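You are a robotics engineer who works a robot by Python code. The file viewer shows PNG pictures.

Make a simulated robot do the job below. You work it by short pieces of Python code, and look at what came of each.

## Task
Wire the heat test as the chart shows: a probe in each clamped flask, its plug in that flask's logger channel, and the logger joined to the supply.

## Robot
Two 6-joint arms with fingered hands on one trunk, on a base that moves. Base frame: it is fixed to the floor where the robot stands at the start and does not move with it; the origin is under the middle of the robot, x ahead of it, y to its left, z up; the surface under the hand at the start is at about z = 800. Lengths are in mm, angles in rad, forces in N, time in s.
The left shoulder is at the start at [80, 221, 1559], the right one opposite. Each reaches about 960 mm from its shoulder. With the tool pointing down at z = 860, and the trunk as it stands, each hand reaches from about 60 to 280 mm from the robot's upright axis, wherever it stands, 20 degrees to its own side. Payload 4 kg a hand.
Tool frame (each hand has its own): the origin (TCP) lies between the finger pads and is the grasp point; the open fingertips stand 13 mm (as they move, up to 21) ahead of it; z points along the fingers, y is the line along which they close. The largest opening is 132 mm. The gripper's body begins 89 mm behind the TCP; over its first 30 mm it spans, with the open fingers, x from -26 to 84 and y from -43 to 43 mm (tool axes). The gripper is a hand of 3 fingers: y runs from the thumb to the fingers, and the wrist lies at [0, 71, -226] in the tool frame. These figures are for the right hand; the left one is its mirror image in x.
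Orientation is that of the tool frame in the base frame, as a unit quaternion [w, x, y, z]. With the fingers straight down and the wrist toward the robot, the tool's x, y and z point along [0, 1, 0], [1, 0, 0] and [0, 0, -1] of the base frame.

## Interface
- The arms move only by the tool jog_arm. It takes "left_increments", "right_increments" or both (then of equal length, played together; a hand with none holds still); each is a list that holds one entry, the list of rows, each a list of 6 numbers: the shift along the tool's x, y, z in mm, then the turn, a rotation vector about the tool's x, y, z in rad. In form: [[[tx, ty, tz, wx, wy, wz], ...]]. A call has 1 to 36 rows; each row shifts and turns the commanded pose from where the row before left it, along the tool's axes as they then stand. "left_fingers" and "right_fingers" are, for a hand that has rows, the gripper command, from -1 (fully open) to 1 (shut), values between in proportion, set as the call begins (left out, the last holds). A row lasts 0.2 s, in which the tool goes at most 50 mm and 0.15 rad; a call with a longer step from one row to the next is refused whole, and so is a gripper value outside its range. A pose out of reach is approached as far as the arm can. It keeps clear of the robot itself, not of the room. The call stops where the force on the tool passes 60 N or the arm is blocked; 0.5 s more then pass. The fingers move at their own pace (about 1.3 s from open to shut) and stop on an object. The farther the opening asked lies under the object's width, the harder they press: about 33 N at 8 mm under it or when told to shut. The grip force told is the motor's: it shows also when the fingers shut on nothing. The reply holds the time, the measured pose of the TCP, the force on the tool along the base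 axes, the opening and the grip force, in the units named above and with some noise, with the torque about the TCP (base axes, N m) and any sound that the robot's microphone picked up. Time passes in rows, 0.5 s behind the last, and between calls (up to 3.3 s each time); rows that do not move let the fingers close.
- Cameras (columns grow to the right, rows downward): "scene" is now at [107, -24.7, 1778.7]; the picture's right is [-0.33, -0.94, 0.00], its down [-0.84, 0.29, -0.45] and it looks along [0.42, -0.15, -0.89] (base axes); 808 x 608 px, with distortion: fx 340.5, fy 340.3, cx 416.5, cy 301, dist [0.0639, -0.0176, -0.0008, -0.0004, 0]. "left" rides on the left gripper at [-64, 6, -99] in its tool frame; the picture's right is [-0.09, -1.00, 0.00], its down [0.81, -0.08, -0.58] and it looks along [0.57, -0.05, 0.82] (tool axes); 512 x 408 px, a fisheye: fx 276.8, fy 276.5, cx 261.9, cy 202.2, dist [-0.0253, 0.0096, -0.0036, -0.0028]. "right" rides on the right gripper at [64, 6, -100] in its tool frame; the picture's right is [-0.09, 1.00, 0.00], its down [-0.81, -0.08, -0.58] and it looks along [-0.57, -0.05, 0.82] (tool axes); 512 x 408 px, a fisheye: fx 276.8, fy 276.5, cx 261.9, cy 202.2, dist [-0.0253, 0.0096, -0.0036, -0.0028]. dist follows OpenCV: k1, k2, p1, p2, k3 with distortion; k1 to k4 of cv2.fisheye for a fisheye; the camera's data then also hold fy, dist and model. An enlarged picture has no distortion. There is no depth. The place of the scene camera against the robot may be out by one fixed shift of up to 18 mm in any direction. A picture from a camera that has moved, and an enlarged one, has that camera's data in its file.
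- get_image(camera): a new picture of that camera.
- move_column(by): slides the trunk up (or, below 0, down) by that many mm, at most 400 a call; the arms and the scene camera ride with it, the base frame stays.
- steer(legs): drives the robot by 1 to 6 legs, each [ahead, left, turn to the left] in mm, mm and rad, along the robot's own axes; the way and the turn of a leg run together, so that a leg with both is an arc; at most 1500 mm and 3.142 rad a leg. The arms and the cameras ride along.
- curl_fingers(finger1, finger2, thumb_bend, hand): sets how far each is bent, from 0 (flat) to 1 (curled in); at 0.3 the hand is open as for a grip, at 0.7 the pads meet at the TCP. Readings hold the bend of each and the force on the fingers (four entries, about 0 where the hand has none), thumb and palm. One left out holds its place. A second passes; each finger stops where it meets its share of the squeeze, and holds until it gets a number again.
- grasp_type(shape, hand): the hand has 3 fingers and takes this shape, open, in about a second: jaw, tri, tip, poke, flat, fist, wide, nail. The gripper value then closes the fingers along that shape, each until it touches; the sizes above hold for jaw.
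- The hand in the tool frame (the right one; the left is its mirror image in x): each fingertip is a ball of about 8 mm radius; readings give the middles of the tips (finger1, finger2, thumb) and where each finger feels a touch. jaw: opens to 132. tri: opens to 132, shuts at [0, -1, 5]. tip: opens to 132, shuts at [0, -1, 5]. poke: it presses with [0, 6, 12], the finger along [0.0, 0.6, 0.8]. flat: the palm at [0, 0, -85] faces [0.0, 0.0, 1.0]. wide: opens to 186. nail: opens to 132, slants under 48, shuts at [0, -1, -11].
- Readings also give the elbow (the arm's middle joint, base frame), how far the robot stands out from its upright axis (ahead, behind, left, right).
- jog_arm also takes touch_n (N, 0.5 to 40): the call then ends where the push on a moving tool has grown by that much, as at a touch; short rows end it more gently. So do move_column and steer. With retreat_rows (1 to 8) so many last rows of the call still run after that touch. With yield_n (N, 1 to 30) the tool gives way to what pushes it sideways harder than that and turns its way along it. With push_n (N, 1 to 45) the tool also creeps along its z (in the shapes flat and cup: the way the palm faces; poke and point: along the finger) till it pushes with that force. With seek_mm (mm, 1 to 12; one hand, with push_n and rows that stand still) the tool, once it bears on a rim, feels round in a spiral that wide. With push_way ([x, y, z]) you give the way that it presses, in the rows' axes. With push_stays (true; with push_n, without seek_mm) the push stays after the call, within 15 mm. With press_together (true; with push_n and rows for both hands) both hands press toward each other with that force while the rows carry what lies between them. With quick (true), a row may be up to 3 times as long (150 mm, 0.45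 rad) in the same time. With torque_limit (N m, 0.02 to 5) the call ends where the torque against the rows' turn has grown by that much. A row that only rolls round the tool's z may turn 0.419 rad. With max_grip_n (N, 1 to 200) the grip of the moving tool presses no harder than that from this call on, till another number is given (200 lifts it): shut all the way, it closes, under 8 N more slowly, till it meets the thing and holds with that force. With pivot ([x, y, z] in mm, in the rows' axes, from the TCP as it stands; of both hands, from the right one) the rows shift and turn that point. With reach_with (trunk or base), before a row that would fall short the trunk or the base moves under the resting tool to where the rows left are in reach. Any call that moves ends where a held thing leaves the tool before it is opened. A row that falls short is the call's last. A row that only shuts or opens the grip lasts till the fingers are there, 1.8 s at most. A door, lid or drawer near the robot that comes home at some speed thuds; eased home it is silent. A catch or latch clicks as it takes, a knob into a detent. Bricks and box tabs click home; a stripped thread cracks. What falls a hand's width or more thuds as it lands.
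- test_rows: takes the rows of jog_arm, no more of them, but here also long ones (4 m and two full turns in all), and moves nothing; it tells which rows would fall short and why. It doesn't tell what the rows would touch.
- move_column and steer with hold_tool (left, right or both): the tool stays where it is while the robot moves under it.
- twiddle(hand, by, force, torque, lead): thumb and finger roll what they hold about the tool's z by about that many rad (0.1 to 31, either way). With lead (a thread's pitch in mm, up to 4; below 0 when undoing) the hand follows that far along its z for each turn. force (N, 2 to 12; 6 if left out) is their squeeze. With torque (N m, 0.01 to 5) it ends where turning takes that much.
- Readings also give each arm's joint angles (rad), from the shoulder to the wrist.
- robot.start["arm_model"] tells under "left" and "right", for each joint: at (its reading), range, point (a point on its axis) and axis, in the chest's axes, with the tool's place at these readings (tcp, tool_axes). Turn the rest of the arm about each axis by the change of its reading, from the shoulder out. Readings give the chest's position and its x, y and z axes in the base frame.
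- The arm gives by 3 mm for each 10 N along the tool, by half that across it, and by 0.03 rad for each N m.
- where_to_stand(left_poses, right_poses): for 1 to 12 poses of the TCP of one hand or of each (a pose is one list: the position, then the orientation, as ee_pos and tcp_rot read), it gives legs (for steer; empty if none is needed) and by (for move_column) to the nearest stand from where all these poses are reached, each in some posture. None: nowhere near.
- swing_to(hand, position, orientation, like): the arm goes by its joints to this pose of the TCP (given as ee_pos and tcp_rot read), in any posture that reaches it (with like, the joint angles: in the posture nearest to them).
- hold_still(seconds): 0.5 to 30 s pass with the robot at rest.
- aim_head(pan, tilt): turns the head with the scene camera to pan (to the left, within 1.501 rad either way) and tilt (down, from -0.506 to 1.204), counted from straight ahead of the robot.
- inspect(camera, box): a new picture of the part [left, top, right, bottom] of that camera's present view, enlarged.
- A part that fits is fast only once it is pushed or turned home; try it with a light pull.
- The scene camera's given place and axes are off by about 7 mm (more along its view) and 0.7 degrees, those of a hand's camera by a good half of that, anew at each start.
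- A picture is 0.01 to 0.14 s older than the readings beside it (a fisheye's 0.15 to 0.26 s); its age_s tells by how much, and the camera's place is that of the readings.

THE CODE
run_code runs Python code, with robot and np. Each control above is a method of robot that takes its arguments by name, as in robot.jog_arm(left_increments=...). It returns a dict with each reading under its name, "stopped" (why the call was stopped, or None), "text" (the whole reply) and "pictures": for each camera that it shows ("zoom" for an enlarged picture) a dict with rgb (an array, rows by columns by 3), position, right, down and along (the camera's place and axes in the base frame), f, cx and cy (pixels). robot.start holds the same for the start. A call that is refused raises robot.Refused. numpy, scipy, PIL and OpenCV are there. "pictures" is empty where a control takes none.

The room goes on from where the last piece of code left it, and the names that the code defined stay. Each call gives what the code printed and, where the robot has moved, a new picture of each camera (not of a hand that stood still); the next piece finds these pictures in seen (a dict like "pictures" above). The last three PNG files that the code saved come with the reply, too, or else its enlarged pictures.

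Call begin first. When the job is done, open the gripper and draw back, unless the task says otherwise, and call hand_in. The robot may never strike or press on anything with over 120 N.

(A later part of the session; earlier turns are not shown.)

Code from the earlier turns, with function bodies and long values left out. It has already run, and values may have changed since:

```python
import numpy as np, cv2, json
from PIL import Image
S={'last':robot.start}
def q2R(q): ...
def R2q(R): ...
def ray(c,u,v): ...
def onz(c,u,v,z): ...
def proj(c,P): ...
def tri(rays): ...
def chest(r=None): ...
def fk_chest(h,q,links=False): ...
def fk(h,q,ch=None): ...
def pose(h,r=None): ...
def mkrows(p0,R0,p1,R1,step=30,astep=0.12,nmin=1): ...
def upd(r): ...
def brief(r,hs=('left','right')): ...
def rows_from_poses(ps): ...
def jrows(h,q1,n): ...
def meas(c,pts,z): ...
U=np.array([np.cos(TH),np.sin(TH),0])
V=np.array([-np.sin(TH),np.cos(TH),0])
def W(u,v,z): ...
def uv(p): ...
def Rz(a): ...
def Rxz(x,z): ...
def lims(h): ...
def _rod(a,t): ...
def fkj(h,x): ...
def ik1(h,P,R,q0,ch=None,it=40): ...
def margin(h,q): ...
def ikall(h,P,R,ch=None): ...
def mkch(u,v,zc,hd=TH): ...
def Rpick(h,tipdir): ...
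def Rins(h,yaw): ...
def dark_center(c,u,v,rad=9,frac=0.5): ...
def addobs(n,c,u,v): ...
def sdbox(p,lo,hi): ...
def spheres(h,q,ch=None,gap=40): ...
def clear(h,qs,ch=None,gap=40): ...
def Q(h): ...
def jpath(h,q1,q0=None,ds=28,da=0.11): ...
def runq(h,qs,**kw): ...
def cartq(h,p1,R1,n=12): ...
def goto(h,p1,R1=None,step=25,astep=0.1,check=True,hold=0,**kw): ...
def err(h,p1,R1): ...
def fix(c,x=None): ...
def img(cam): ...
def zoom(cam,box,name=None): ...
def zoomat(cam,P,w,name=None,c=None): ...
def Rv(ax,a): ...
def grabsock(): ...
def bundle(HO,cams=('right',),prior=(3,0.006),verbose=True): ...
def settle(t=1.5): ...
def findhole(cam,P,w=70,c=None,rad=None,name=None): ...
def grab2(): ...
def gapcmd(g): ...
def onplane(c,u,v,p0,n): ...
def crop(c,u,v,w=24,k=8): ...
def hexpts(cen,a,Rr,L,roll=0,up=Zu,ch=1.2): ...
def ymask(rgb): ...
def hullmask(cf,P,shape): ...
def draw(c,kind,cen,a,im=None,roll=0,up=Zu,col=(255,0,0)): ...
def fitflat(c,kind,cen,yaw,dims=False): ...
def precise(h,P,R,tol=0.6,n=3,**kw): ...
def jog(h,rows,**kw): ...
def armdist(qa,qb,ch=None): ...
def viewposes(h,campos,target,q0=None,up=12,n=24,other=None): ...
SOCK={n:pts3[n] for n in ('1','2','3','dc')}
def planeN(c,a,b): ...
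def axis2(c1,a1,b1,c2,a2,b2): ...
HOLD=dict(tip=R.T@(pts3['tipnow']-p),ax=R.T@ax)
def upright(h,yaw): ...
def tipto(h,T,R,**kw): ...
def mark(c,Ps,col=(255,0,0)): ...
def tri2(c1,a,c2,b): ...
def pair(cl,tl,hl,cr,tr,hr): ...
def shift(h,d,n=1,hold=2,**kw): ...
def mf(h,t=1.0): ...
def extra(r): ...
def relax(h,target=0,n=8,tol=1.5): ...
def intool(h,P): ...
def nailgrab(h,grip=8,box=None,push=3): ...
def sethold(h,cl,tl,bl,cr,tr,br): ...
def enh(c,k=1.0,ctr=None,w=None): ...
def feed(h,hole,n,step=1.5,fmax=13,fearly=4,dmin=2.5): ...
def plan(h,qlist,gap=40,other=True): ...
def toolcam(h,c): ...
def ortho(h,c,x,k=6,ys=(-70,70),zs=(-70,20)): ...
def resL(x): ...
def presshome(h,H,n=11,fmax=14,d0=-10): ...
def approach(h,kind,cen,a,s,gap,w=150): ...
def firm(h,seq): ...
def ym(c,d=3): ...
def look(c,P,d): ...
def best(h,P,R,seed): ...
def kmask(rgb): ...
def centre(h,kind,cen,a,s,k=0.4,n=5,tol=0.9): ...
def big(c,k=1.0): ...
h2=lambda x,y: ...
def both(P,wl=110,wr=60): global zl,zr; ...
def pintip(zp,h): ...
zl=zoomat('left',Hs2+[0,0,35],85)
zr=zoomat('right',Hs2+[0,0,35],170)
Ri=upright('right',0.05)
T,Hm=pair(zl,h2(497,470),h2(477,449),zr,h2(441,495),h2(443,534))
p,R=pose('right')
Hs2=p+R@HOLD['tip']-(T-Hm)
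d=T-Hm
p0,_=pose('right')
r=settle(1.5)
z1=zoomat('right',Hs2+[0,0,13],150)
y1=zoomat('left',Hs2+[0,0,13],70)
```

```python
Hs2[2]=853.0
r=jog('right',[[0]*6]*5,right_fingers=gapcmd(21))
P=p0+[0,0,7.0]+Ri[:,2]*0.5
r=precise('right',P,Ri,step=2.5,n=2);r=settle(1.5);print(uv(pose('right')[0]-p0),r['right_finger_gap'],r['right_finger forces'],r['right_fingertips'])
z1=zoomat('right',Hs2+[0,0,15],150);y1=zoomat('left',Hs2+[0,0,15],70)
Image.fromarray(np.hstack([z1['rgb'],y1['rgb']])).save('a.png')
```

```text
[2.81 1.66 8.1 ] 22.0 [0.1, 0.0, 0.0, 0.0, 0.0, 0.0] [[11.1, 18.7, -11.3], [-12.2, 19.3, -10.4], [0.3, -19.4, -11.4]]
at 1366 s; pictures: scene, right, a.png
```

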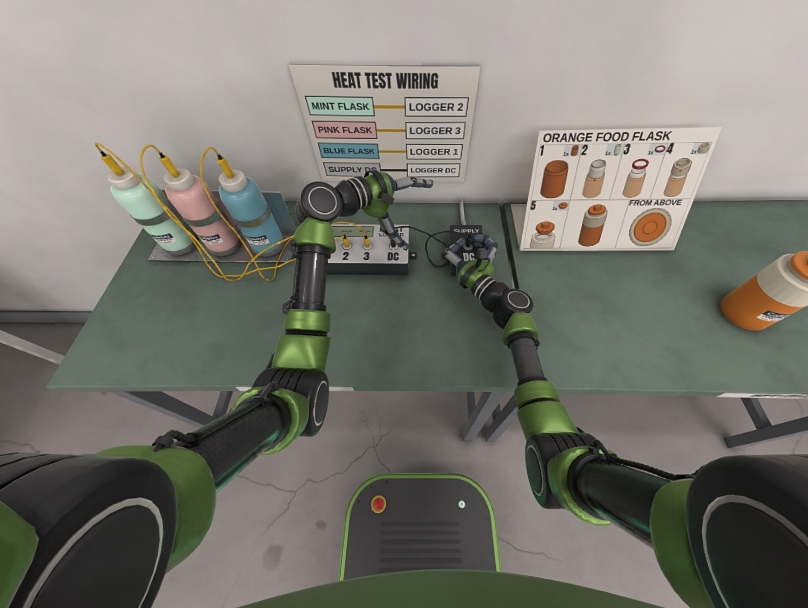

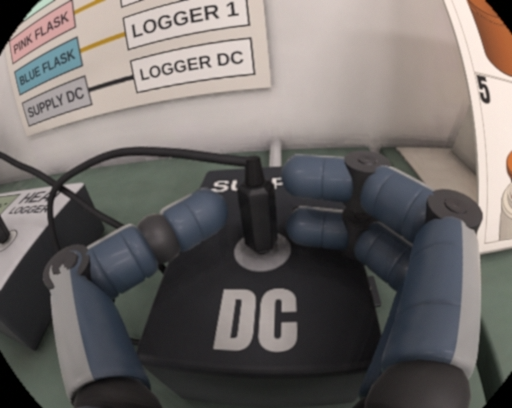

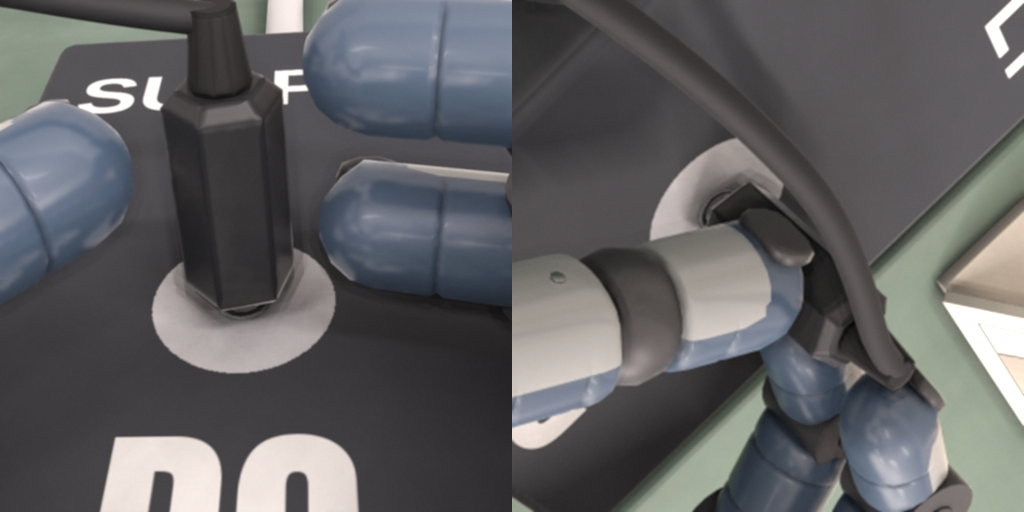

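```python
P=p0+[0,0,6.6]+Ri[:,2]*0.3+V*0.4
for i in range(4):
    d=P-pose('right')[0];print(uv(d))
    if np.abs(uv(d)).max()<0.7:break
    r=shift('right',d*0.5,1);r=settle(1.0)
print(uv(pose('right')[0]-p0))
r=settle(0.8)
z1=zoomat('right',Hs2+[0,0,15],150);y1=zoomat('left',Hs2+[0,0,15],70)
Image.fromarray(np.hstack([z1['rgb'],y1['rgb']])).save('a.png')
```

```text
[-2.51 -1.25 -1.5 ]
[ 0.46  0.57 -0.8 ]
[-0.25 -0.56 -0.6 ]
[0.55 0.97 7.2 ]
at 1371 s; pictures: scene, a.png
```

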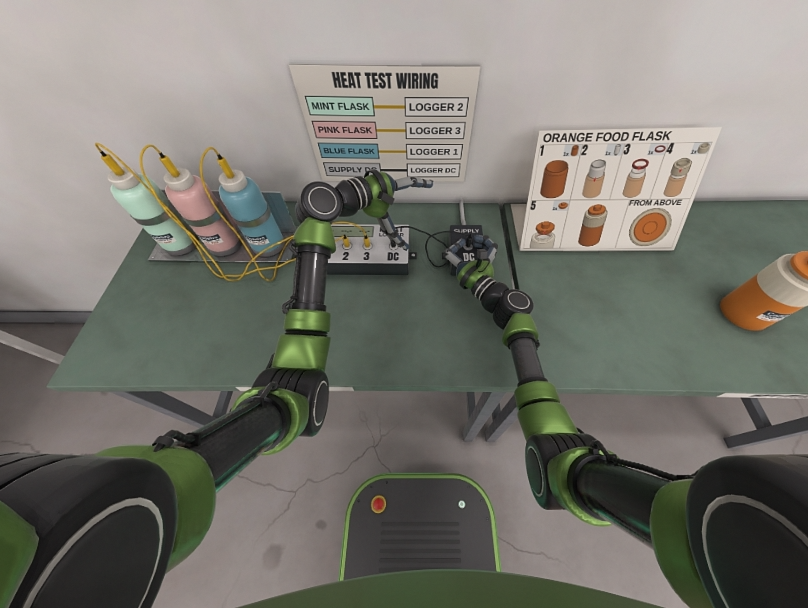

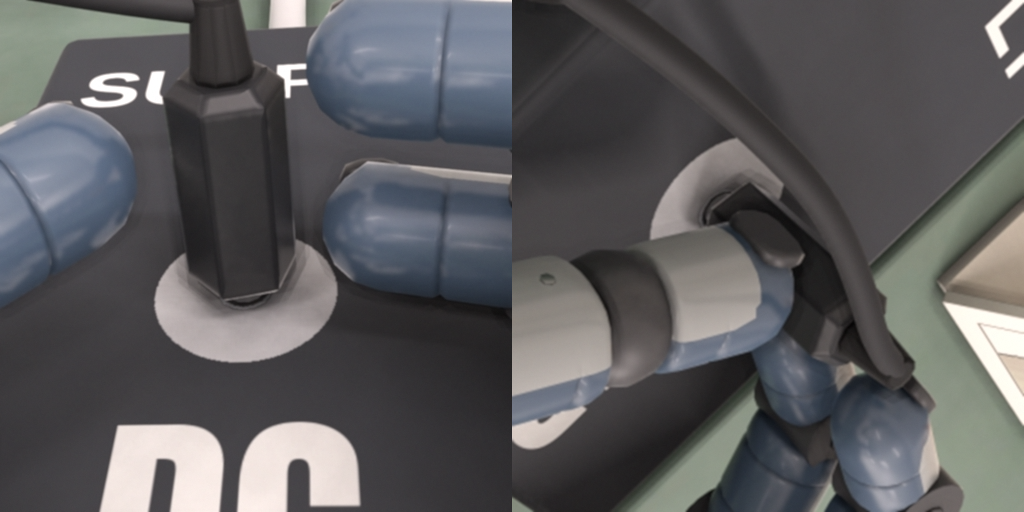

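```python
presshome('right',Hs2,n=13,fmax=15,d0=-6)
```

```text
[ 0.17 -2.59  0.17] 6.7 [[11.5, 10.0, -11.4], [-12.2, 10.9, -10.2], [0.0, -11.2, -12.6]] [5.5, 6.7, 0.0, 0.0, 9.2, 0.0]
tip [ 0.08  0.27 -6.11] F [-0.48 -2.37  3.82] gap 6.1 [5.7, 8.3, 0.0, 0.0, 10.8, 0.0] []
tip [ 0.31  0.3  -6.31] F [-0.4  -3.16  5.36] gap 6.0 [5.7, 8.7, 0.1, 0.0, 10.9, 0.1] []
tip [ 0.55  0.26 -6.53] F [-1.3  -3.42  6.8 ] gap 5.8 [6.4, 9.5, 0.1, 0.1, 11.4, 0.0] []
tip [ 1.43 -0.26 -4.83] F [-1.16 -2.23  6.73] gap 5.8 [6.0, 9.3, 0.0, 0.0, 12.1, 0.0] []
tip [ 1.73 -0.74 -5.15] F [-1.41 -3.54 10.07] gap 5.7 [6.0, 9.5, 0.0, 0.0, 11.8, 0.1] []
tip [ 2.05 -0.75 -5.15] F [-1.53 -3.68 10.  ] gap 6.3 [6.7, 10.1, 0.0, 0.1, 11.2, 0.0] []
tip [ 2.45 -0.03 -7.25] F [-0.98 -3.63 10.63] gap 6.5 [5.0, 10.0, 0.0, 0.0, 10.2, 0.1] []
tip [ 2.43 -0.56 -9.75] F [-0.71 -4.05 10.39] gap 6.5 [4.9, 9.8, 0.0, 0.0, 9.8, 0.1] []
tip [ 2.24 -0.18 -9.95] F [-2.16 -4.25 11.57] gap 6.5 [5.3, 10.2, 0.0, 0.0, 10.5, 0.1] []
tip [  2.11  -0.28 -10.24] F [-1.68 -4.31 12.42] gap 6.5 [5.7, 10.6, 0.0, 0.0, 10.3, 0.1] []
tip [  1.79  -0.48 -10.12] F [-3.18 -4.02 14.32] gap 6.5 [6.1, 12.4, 0.0, 0.0, 10.5, 0.1] []
tip [  1.73  -0.49 -10.32] F [-2.08 -3.82 14.45] gap 6.5 [5.9, 13.4, 0.0, 0.1, 10.3, 0.0] []
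tip [  2.22  -1.7  -11.41] F [-2.23 -4.16 17.04] gap 6.4 [6.2, 15.4, 0.1, 0.1, 10.5, 0.1] []
[ 9.52  2.26 20.7 ]
at 1390 s; pictures: scene, right, a.png
```

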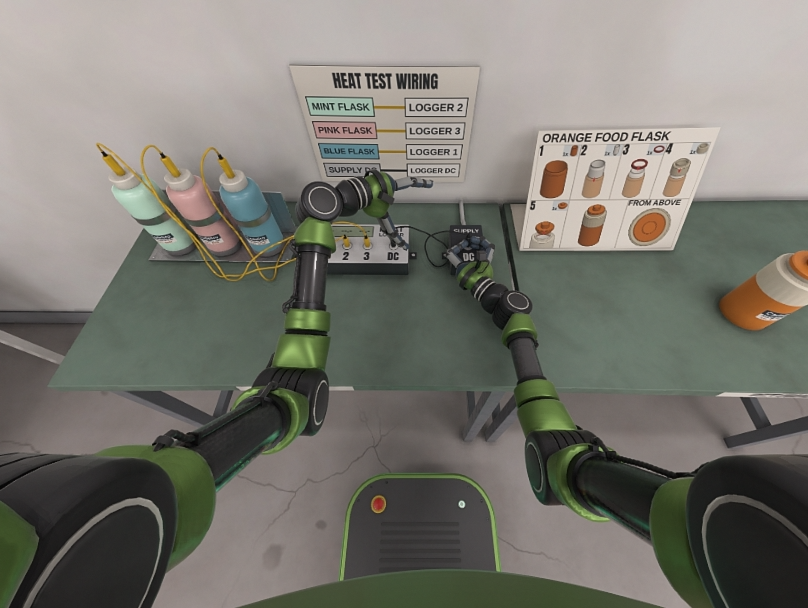

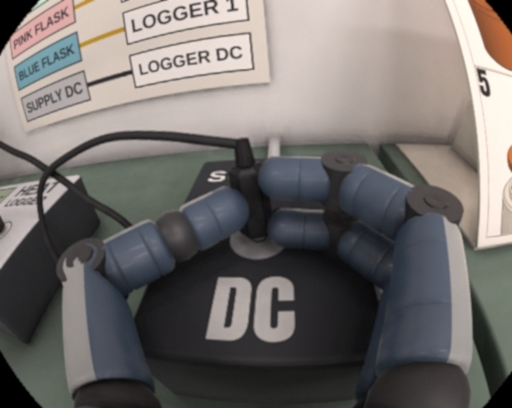

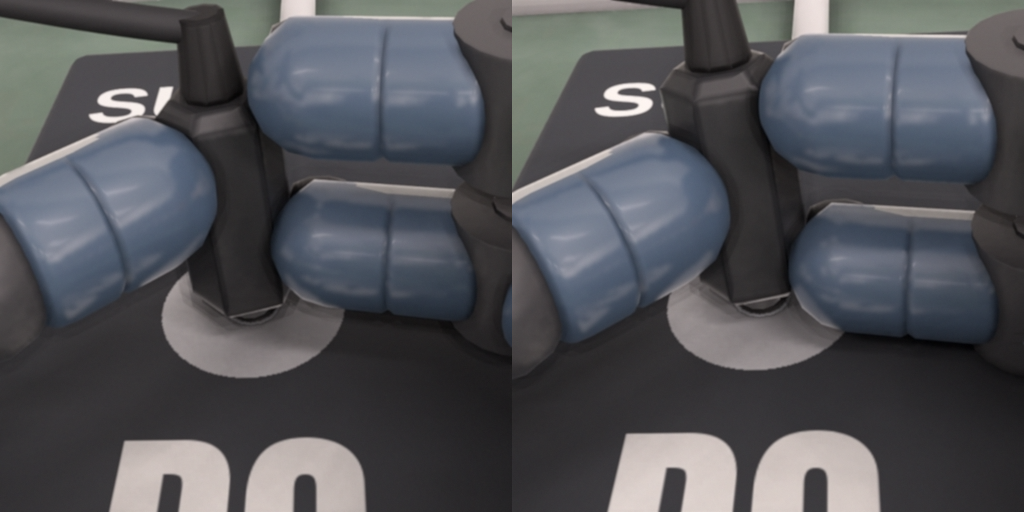

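```python
F=relax('right',2)
r=jog('right',[[0]*6]*6,right_fingers=gapcmd(21));r=settle(1.0)
P=p0+[0,0,6.6]+Ri[:,2]*0.5-V*0.6
for i in range(6):
    d=P-pose('right')[0];print(uv(d))
    if np.abs(uv(d)).max()<0.7:break
    r=shift('right',d*0.55,1);r=settle(1.0)
r=settle(0.8)
z1=zoomat('right',Hs2+[0,0,15],150);y1=zoomat('left',Hs2+[0,0,15],70)
r=jog('right',[[0]*6]*8,max_grip_n=14,right_fingers=1.0);F=mf('right');r=S['last'];print('F uv',uv(F),r['right_finger_gap'],r['right_fingertips'],r['right_finger forces'])
r=settle(0.6)
z2=zoomat('right',Hs2+[0,0,15],150);y2=zoomat('left',Hs2+[0,0,15],70)
Image.fromarray(np.vstack([np.hstack([z1['rgb'],z2['rgb']]),np.hstack([y1['rgb'],y2['rgb']])])).save('a.png')
```

```text
relax F [ 0.63 -3.21  3.4 ] [ 719.35 -841.7   874.  ]
[ 0.42 -1.4   5.9 ]
[-0.67 -0.59  2.9 ]
[ 0.35 -0.1   2.  ]
[-0.85 -1.69  1.  ]
[0.52 0.69 0.9 ]
[0.52 0.69 0.9 ]
F uv [-0.04  0.33  0.18] 6.3 [[12.6, 11.6, -10.0], [-11.9, 12.1, -10.1], [-0.5, -10.2, -13.0]] [6.3, 6.8, 0.1, 0.1, 12.7, 0.0]
at 1414 s; pictures: scene, right, a.png
```

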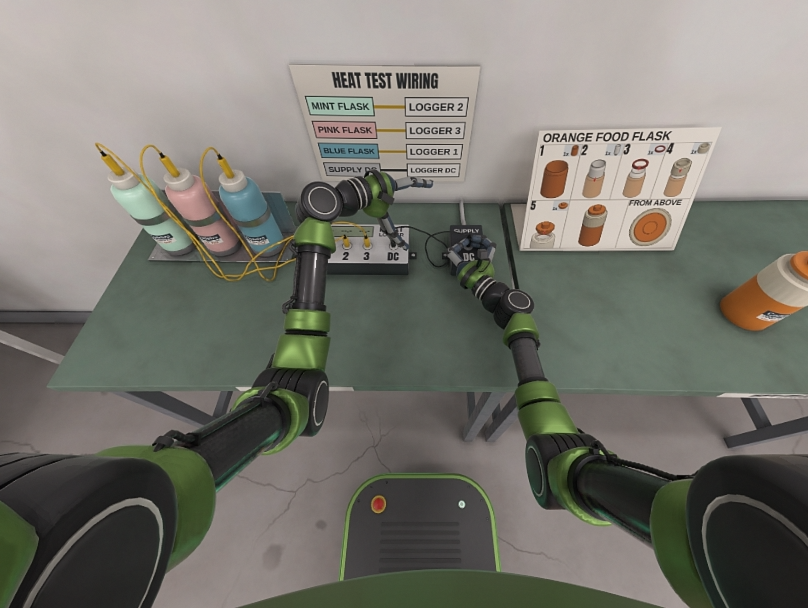

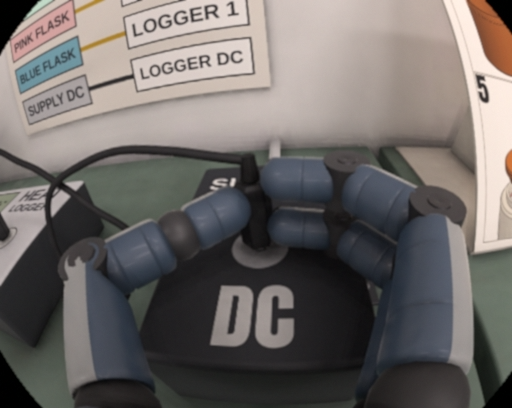

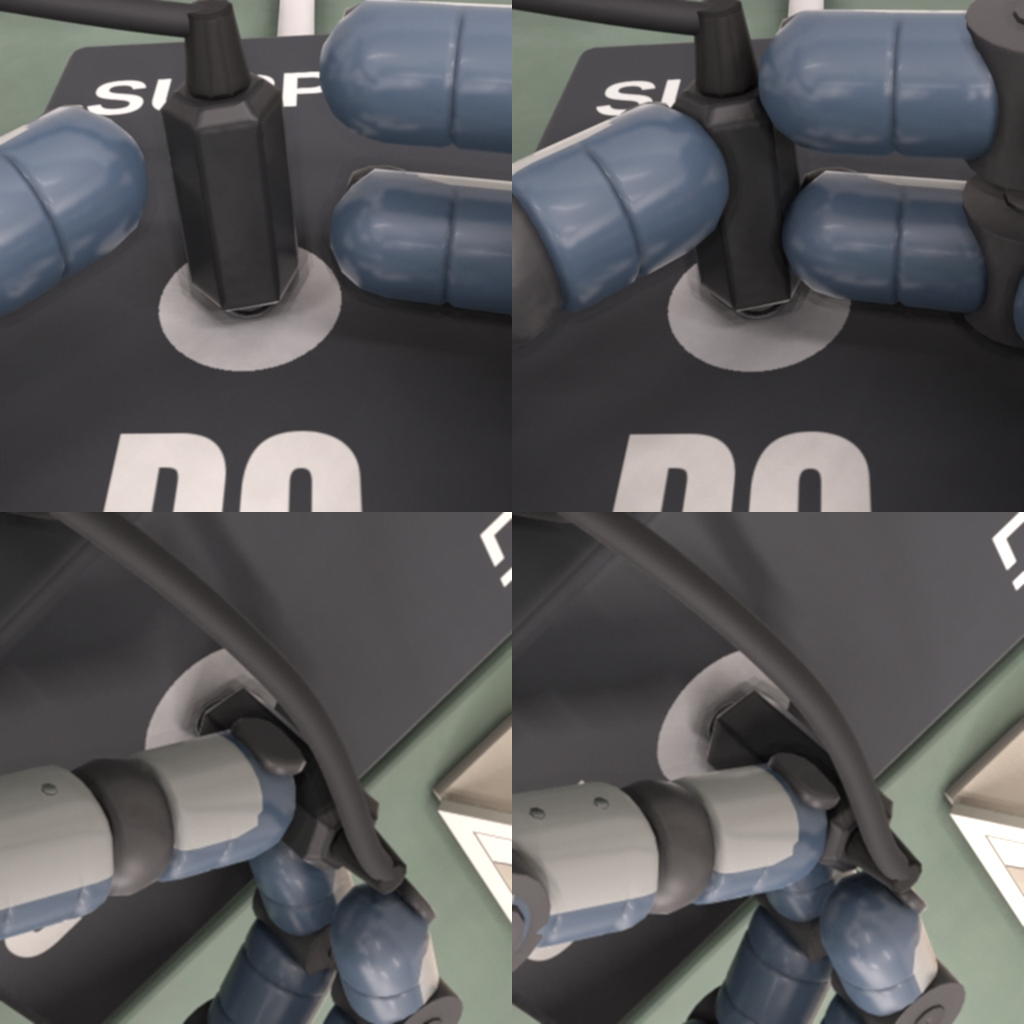

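```python
r=jog('right',[[0]*6]*5,max_grip_n=17,right_fingers=1.0);F=mf('right');r=S['last'];print(uv(F),r['right_finger_gap'],r['right_finger forces'])
pz,_=pose('right');snap=False;after=0
for i in range(16):
    lat=np.array([F[0],F[1],0.]);lat=lat*0.2 if np.linalg.norm(lat)>1.2 else lat*0
    r=shift('right',lat+[0,0,-1.2],2,hold=0);e=extra(r);F=mf('right',0.6);r=S['last'];e+=extra(r)
    print('d',uv(pose('right')[0]-pz),'F',uv(F),'gap',r['right_finger_gap'],r['right_finger forces'],e)
    if any('snap' in s for s in e): snap=True
    if snap: after+=1
    if F[2]>16.5 or after>=3: break
r=settle(0.6)
z2=zoomat('right',Hs2+[0,0,15],150);y2=zoomat('left',Hs2+[0,0,15],70)
Image.fromarray(np.hstack([z2['rgb'],y2['rgb']])).save('a.png');print(snap)
```

```text
[-0.15  0.24  0.32] 5.6 [6.4, 9.5, 0.1, 0.1, 14.1, 0.0]
d [ 0.06 -0.13 -0.1 ] F [ 0.39 -0.08  2.28] gap 5.6 [6.4, 9.8, 0.1, 0.0, 14.0, 0.1] []
d [ 0.32 -0.   -0.2 ] F [-0.11 -0.87  4.8 ] gap 5.5 [6.3, 10.7, 0.1, 0.1, 13.5, 0.0] []
d [ 1.61 -0.25 -1.5 ] F [-0.67 -0.85  7.67] gap 5.5 [6.4, 10.6, 0.0, 0.0, 14.2, 0.0] []
d [ 2.05 -0.51 -2.  ] F [-1.35 -0.31  8.76] gap 5.2 [5.6, 11.5, 0.1, 0.0, 14.9, 0.0] []
d [ 1.89 -0.66 -2.  ] F [ 0.03 -0.74  9.41] gap 5.2 [5.5, 11.6, 0.1, 0.1, 14.3, 0.0] []
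d [ 1.3   0.39 -1.1 ] F [-1.04 -0.84 12.53] gap 5.2 [5.1, 11.2, 0.0, 0.0, 14.6, 0.0] []
d [-0.1  -2.09 -5.4 ] F [-2.31 -0.81 11.18] gap 5.1 [4.0, 8.6, 0.0, 0.0, 11.1, 0.0] []
d [-1.38 -1.21 -5.1 ] F [-7.23 -1.26 10.27] gap 5.1 [5.4, 11.0, 0.0, 0.0, 12.9, 0.0] []
d [-2.44 -0.63 -7.3 ] F [-4.32 -1.44 10.84] gap 4.7 [6.7, 11.0, 0.0, 0.1, 13.0, 0.0] []
d [-2.69 -0.12 -7.8 ] F [-4.05 -1.13 13.  ] gap 4.6 [7.1, 11.7, 0.1, 0.1, 12.2, 0.0] []
d [-2.92 -0.78 -6.1 ] F [-1.12 -0.97 13.28] gap 5.6 [7.3, 11.7, 0.1, 0.0, 13.0, 0.0] []
d [-3.02 -0.74 -6.2 ] F [-1.31 -0.13 15.14] gap 5.6 [7.1, 12.2, 0.0, 0.0, 13.1, 0.0] []
d [-2.81  0.45 -7.6 ] F [-1.95 -0.21 19.48] gap 5.6 [7.0, 18.5, 0.0, 0.0, 14.7, 0.1] []
False
at 1434 s; pictures: scene, right, a.png
```

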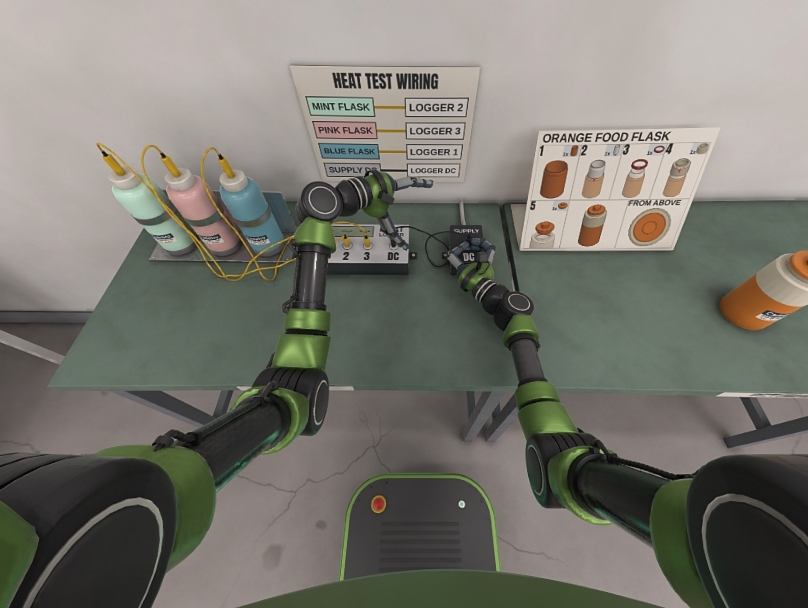

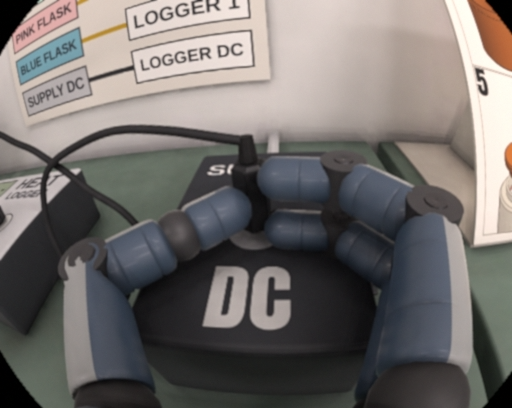

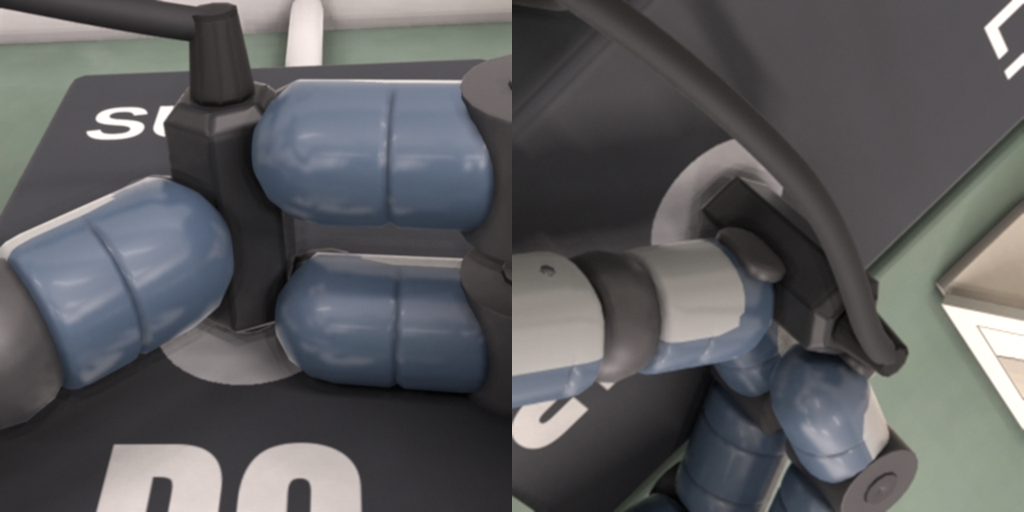

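```python
F=relax('right',2)
r=jog('right',[[0]*6]*6,right_fingers=gapcmd(22));r=settle(1.0)
def creep(h,P,n=7,tol=0.7,k=0.6):
    for i in range(n):
        d=P-pose(h)[0]
        if np.abs(uv(d)).max()<tol:break
        r=shift(h,d*k,max(1,int(np.linalg.norm(d)/4)));r=settle(1.0)
    print('err',uv(P-pose(h)[0]))
creep('right',p0+[0,0,9.0]+Ri[:,2]*2.5-V*0.8)
r=settle(0.8)
z1=zoomat('right',Hs2+[0,0,20],150);y1=zoomat('left',Hs2+[0,0,20],70)
r=jog('right',[[0]*6]*10,max_grip_n=6,right_fingers=1.0);r=settle(1.5);F=mf('right');r=S['last'];print('F uv',uv(F),r['right_finger_gap'],r['right_fingertips'],r['right_finger forces'],r.get('right_touch'))
z2=zoomat('right',Hs2+[0,0,20],150);y2=zoomat('left',Hs2+[0,0,20],70)
Image.fromarray(np.vstack([np.hstack([z1['rgb'],z2['rgb']]),np.hstack([y1['rgb'],y2['rgb']])])).save('a.png')
```

```text
relax F [1.73 0.33 2.98] [ 715.25 -841.01  873.1 ]
err [ 0.53 -1.15 -0.  ]
F uv [-0.67 -0.31  0.24] 7.9 [[11.8, 8.3, -10.5], [-12.3, 11.5, -11.1], [0.2, -13.8, -12.2]] [1.1, 3.0, 0.1, 0.1, 3.2, 0.0] [[8.1, 3.8, -9.5], [-11.2, 5.0, -9.2], [0.3, -8.6, -9.8]]
at 1461 s; pictures: scene, right, a.png
```

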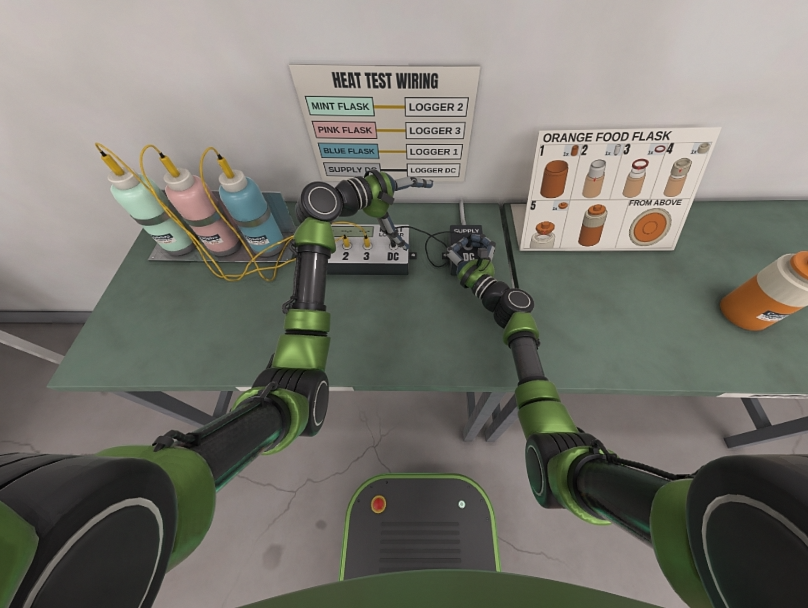

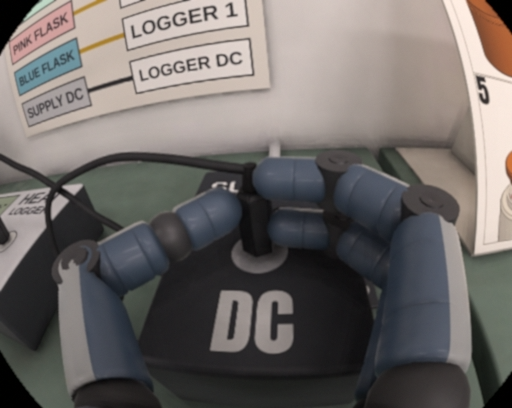

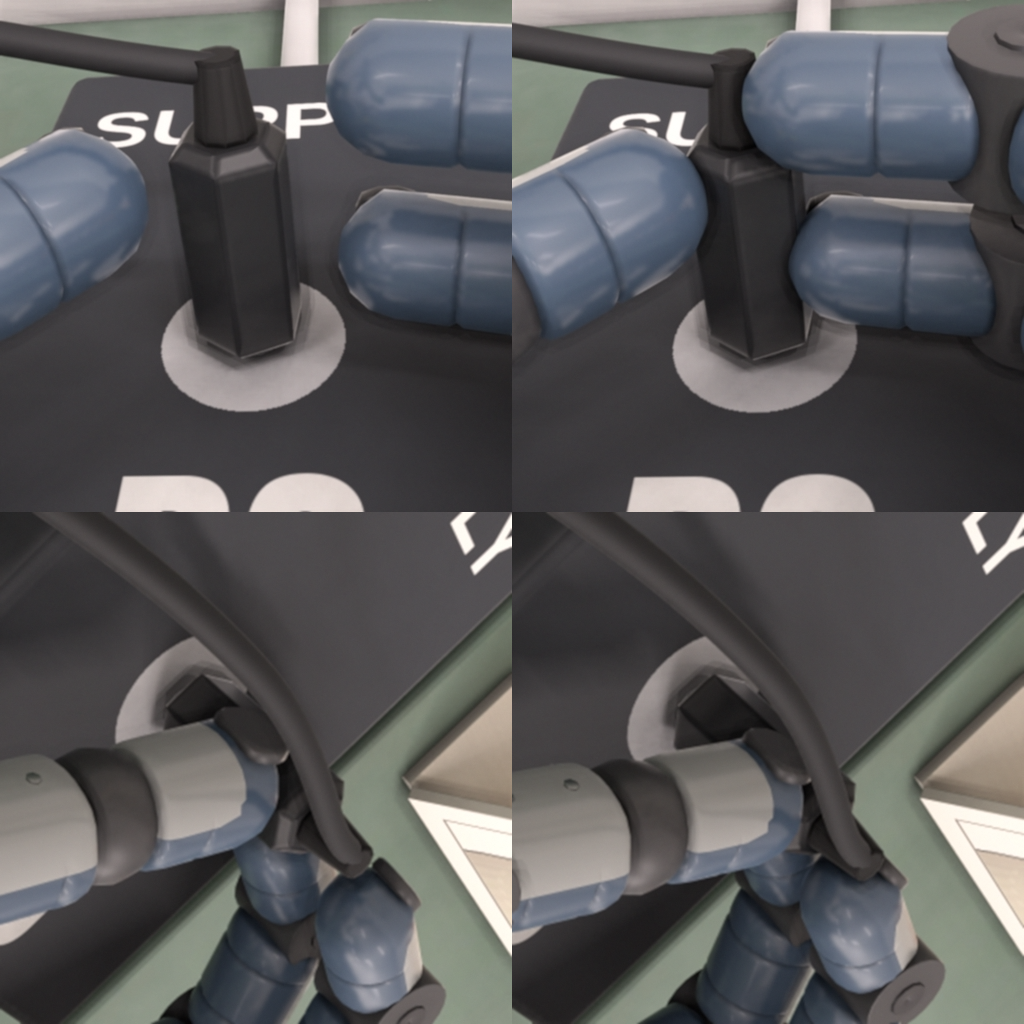

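```python
pz,_=pose('right')
for i in range(5):
    r=shift('right',[0,0,1.0],1);r=settle(1.5);print(uv(pose('right')[0]-pz),uv(np.array(r['right_mean force'])),r['right_fingertips'],r['right_finger forces'],r.get('right_touch'))
    if r['right_fingertips'][0][1]<3.5 or pose('right')[0][2]-pz[2]>3.6: break
r=settle(1.0);print(r['right_fingertips'])
z2=zoomat('right',Hs2+[0,0,20],150);y2=zoomat('left',Hs2+[0,0,20],70)
Image.fromarray(np.hstack([z2['rgb'],y2['rgb']])).save('a.png')
```

```text
[ 0.9  -1.37  0.4 ] [-0.14 -0.64 -2.32] [[11.8, 8.3, -10.5], [-12.3, 11.5, -11.1], [0.2, -13.8, -12.2]] [1.8, 4.1, 0.0, 0.0, 4.1, 0.1] [[9.8, 1.7, -6.9], [-9.0, 5.0, -7.1], [0.0, -8.2, -7.9]]
[ 0.43 -0.89  0.1 ] [-0.43 -0.34 -2.21] [[11.9, 7.2, -11.0], [-12.3, 11.5, -11.1], [0.2, -13.8, -12.2]] [1.4, 3.4, 0.0, 0.1, 3.9, 0.1] [[9.5, 1.9, -4.9], [-8.6, 4.8, -7.0], [0.8, -8.0, -8.3]]
[ 0.78 -0.8   2.2 ] [-1.34 -0.44 -3.89] [[11.2, 6.8, -11.4], [-12.5, 9.2, -10.8], [0.2, -13.8, -12.2]] [1.5, 3.4, 0.1, 0.1, 4.4, 0.1] [[6.7, 2.3, -3.9], [-9.4, 4.9, -7.0], [0.0, -8.9, -8.2]]
[ 1.25 -0.97  4.  ] [-1.45 -0.64 -3.72] [[11.2, 6.8, -11.4], [-12.2, 9.7, -11.5], [0.1, -13.7, -13.2]] [1.0, 3.4, 0.0, 0.0, 4.0, 0.0] [[6.7, 1.6, -5.6], [-9.7, 4.2, -7.5], [0.2, -9.0, -7.9]]
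[[11.2, 6.8, -11.4], [-12.2, 9.7, -11.5], [0.1, -13.7, -13.2]]
at 1470 s; pictures: scene, right, a.png
```

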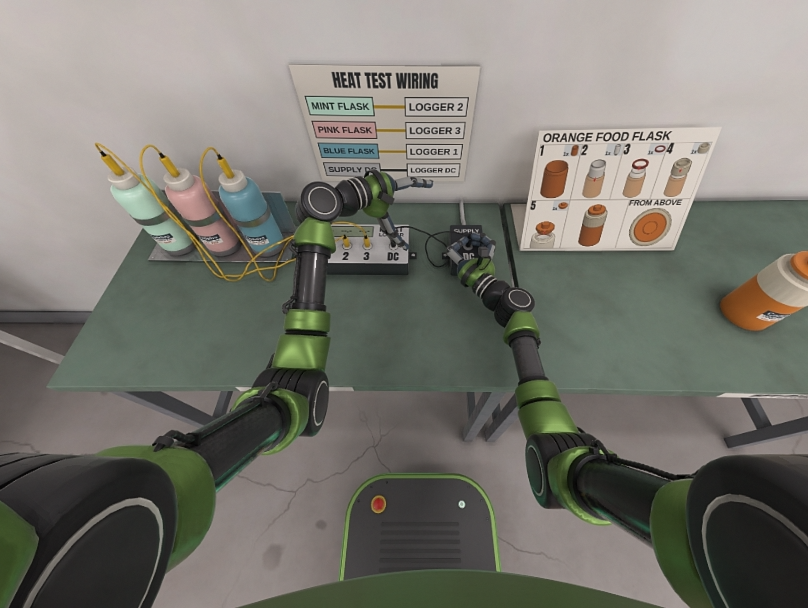

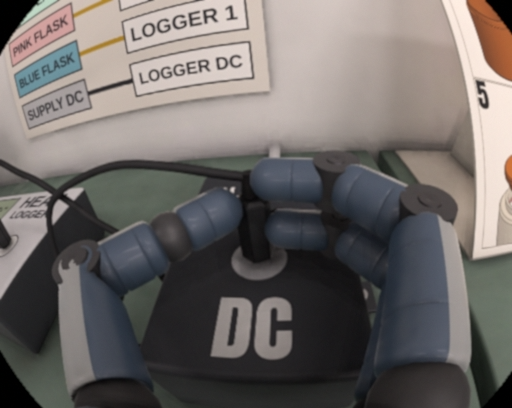

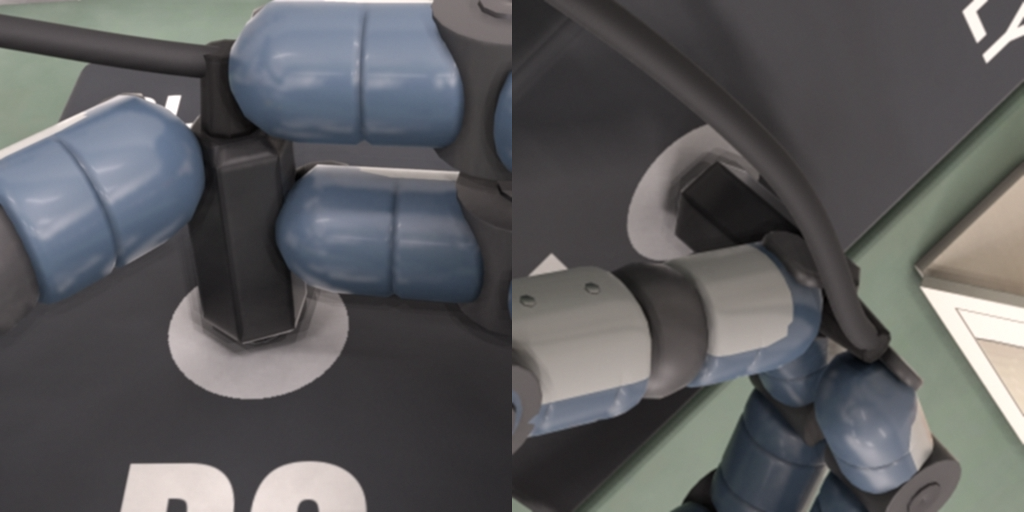

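```python
pz,_=pose('right');snap=False;after=0;F=np.zeros(3);firmed=False
for i in range(26):
    lat=np.array([F[0],F[1],0.]);lat=lat*0.12 if np.linalg.norm(lat)>1.5 else lat*0
    kw={}
    if F[2]>4 and not firmed: kw=dict(max_grip_n=14,right_fingers=1.0);firmed=True
    r=shift('right',lat+[0,0,-1.2],2,hold=0,**kw);e=extra(r);F=mf('right',0.6);r=S['last'];e+=extra(r)
    print('d',uv(pose('right')[0]-pz),'F',uv(F),'f1',r['right_fingertips'][0],r['right_finger forces'],e)
    if any('snap' in s for s in e): snap=True
    if snap: after+=1
    if F[2]>21 or after>=3 or pose('right')[0][2]<p0[2]+0.5: break
r=settle(0.6)
z2=zoomat('right',Hs2+[0,0,20],150);y2=zoomat('left',Hs2+[0,0,20],70)
Image.fromarray(np.hstack([z2['rgb'],y2['rgb']])).save('a.png');print(snap,uv(pose('right')[0]-p0))
```

```text
d [-1.39 -0.04 -0.9 ] F [-1.54 -0.22  0.96] f1 [11.2, 6.8, -11.4] [0.7, 2.8, 0.0, 0.0, 2.8, 0.1] []
d [-1.73  0.5  -1.3 ] F [-0.88 -0.87  2.69] f1 [11.2, 6.8, -11.4] [1.6, 3.7, 0.1, 0.0, 3.5, 0.0] []
d [-1.05  1.53 -1.8 ] F [-0.86 -0.42  3.8 ] f1 [11.2, 6.8, -11.4] [1.5, 3.6, 0.0, 0.0, 3.7, 0.0] []
d [-1.95  0.47 -2.2 ] F [-1.1  -0.61  4.13] f1 [11.2, 6.8, -11.4] [1.5, 3.6, 0.0, 0.0, 3.8, 0.1] []
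d [-1.04  0.36 -2.3 ] F [-1.01 -0.59  6.31] f1 [11.2, 6.8, -11.4] [4.9, 7.9, 0.1, 0.0, 10.3, 0.0] []
d [-1.01  0.46 -3.4 ] F [-1.86 -0.37  7.81] f1 [11.2, 6.8, -11.4] [5.2, 7.7, 0.0, 0.1, 11.2, 0.1] []
d [-0.91  0.43 -3.5 ] F [-1.39 -0.17  8.86] f1 [11.2, 6.8, -11.4] [5.3, 7.7, 0.0, 0.0, 11.2, 0.0] []
d [-0.25  0.19 -4.2 ] F [-3.18  0.16 11.95] f1 [11.2, 6.8, -11.4] [5.6, 8.6, 0.1, 0.0, 13.1, 0.1] []
d [-0.25  0.19 -4.3 ] F [-3.   -0.18 12.66] f1 [11.2, 6.8, -11.4] [5.7, 8.8, 0.1, 0.0, 13.0, 0.0] []
d [-0.31  0.64 -7.  ] F [-1.87 -0.77 12.37] f1 [12.1, 6.0, -11.1] [6.9, 8.1, 0.0, 0.0, 11.5, 0.1] ['heard: snap']
d [-0.75  0.58 -7.2 ] F [-2.21 -0.79 13.71] f1 [12.1, 6.0, -11.1] [6.7, 8.4, 0.0, 0.1, 12.8, 0.1] []
d [-2.46  0.23 -6.7 ] F [-2.54 -1.02 15.5 ] f1 [12.4, 5.6, -12.3] [8.9, 8.0, 0.0, 0.1, 12.7, 0.0] []
True [ 0.47 -0.48  6.4 ]
at 1487 s; pictures: scene, right, a.png
```

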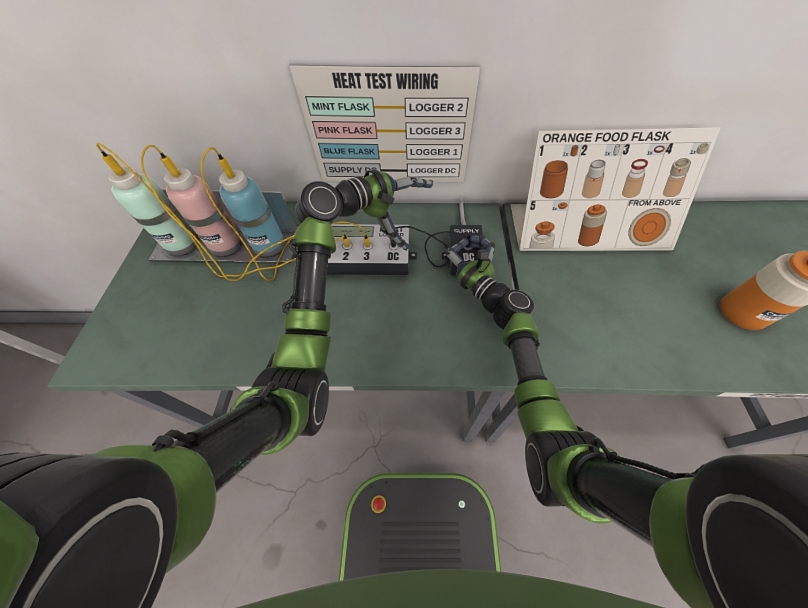

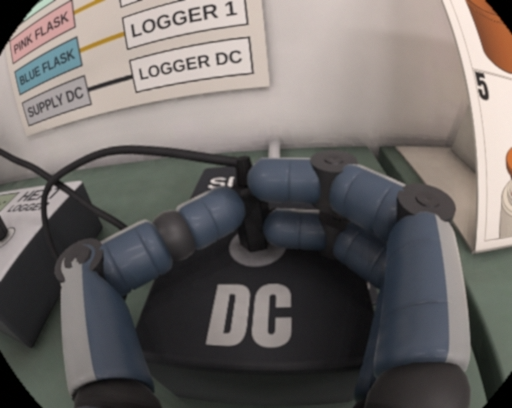

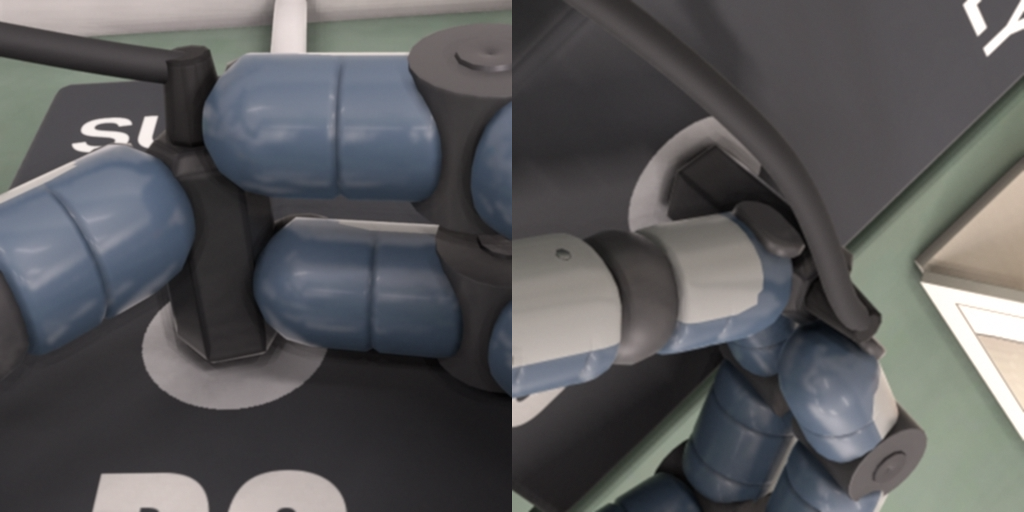

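```python
for i in range(4):
    r=shift('right',[0,0,-1.2],2,hold=0);e=extra(r);F=mf('right',0.6);r=S['last'];e+=extra(r)
    print('d',uv(pose('right')[0]-pz),'F',uv(F),r['right_finger forces'],e)
    if F[2]>18.5:break
y1=zoomat('left',Hs2+[0,0,20],70)
F=relax('right',0.5)
r=jog('right',[[0]*6]*4,max_grip_n=6,right_fingers=1.0)
for i in range(4):
    shift('right',[0,0,1.0],1,hold=0);F=mf('right',0.8);r=S['last'];print(uv(F),uv(pose('right')[0]-pz),extra(r))
    if F[2]<-2.2: break
r=jog('right',[[0]*6]*6,right_fingers=gapcmd(26));r=settle(1.0);print(r['right_finger_gap'],extra(r))
r=jog('right',[[0,0,-7,0,0,0]]*10,touch_n=5);print(r['stopped'],extra(r));r=settle(1.5)
z2=zoomat('right',Hs2+[0,0,15],90);y2=zoomat('left',Hs2+[0,0,20],70)
Image.fromarray(np.hstack([y1['rgb'],y2['rgb'],z2['rgb']])).save('a.png')
```

```text
d [-2.25 -0.06 -6.9 ] F [-3.44 -1.1  16.54] [11.3, 7.4, 0.0, 0.0, 11.9, 0.0] []
d [-2.59  0.17 -7.1 ] F [-3.28 -2.06 18.14] [19.5, 5.9, 0.0, 0.1, 9.2, 0.0] []
d [-2.37 -0.12 -7.2 ] F [-4.73 -0.79 20.26] [21.1, 6.0, 0.0, 0.0, 10.0, 0.0] []
relax F [ 0.32 -1.69  1.06] [ 718.61 -842.61  879.5 ]
[-1.69  0.17 -1.99] [-2.55  0.58 -7.8 ] []
[-1.   -1.19 -3.63] [-1.98  0.69 -5.2 ] []
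25.7 []
None []
at 1509 s; pictures: scene, right, a.png
```

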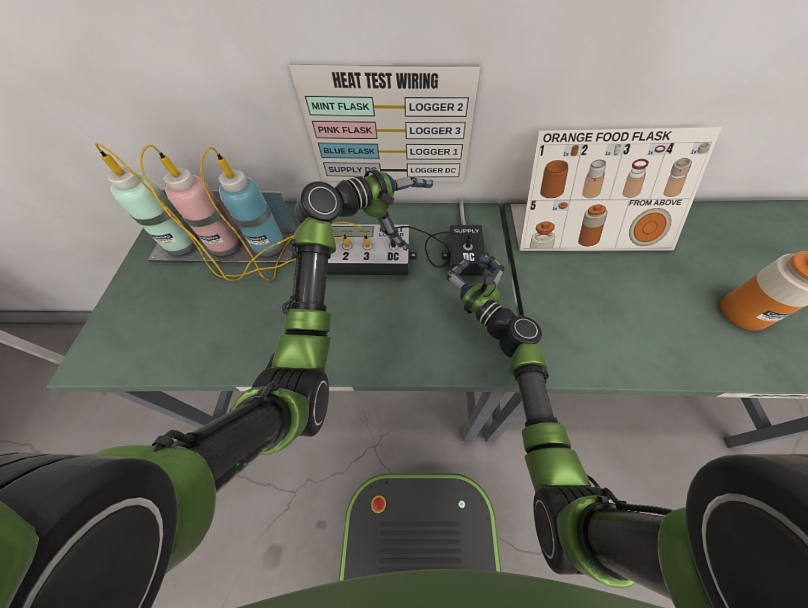

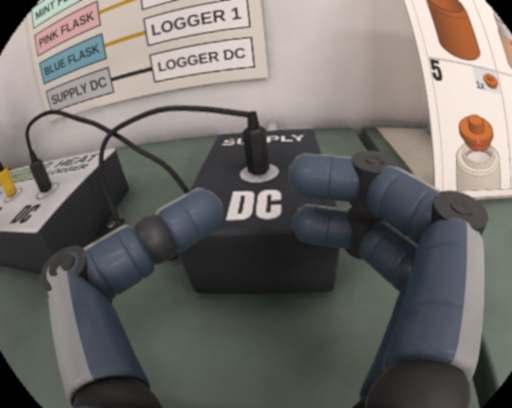

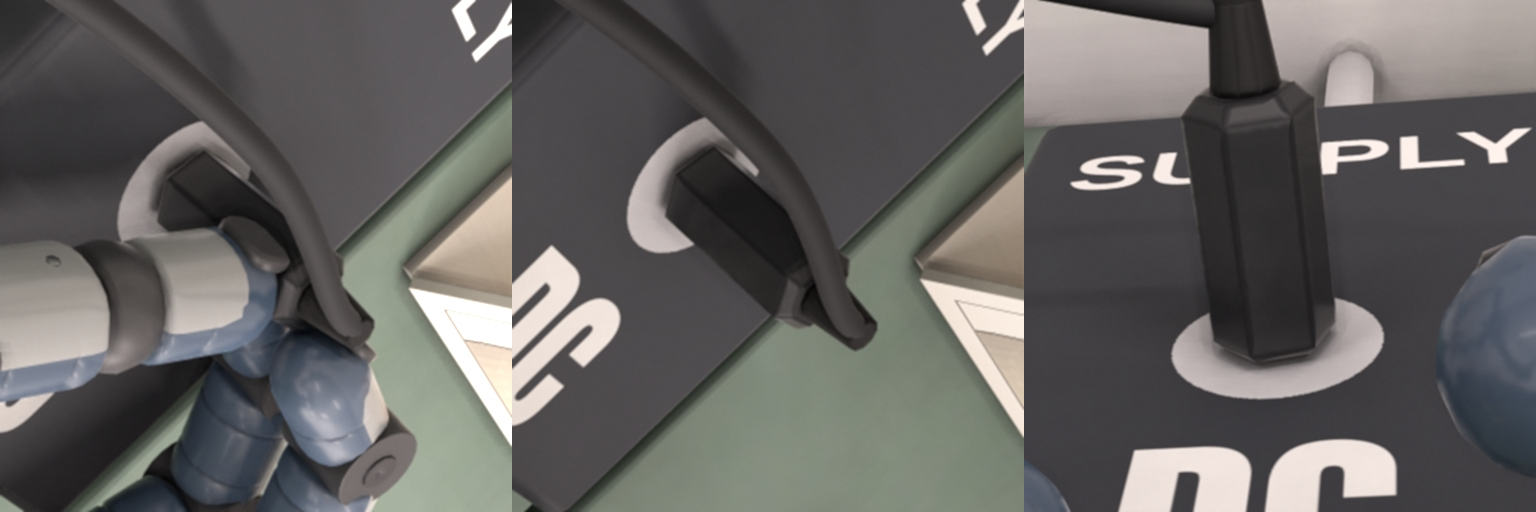

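```python
qm=Q('left').copy();qm[1]=0.05;qm[3]=2.1;qm[0]=0.1
qL=np.array([0.3,-0.55,0,2.25,1.0,-0.4,0.6]);print(uv(fk('left',qL)[0]))
qs=plan('left',[qm,qL],gap=130);c_=clear('left',qs,gap=130)
assert min(v[0] for v in c_.values())>25
r=runq('left',qs);print(extra(r))
p,R=pose('right');r=goto('right',p-U*70+[0,0,0],R,step=12,hold=2);r=settle(1.5)
ims=[zoomat('right',P+[0,0,14],w)['rgb'] for P,w in ((SOCK['dc'],50),(Hs2,60))]
Image.fromarray(np.hstack(ims)).save('b.png')
z=zoom('scene',[80,50,520,330],'a.png')
```

```text
[ 460.49 -356.52  977.11]
24 rows; clear {'logger': (79, 'f2', 0), 'slack2': (43, 'k2', 0), 'blackarc': (34, 'f2', 0)} arms 116 margin 0.32
["left hand out of reach, approached as far as the arm can: row 21 (row 21: the arm would meet the robot's body; short by 15.0 mm and 0.087 rad)"]
at 1518 s; pictures: scene, right, left, b.png, a.png
```

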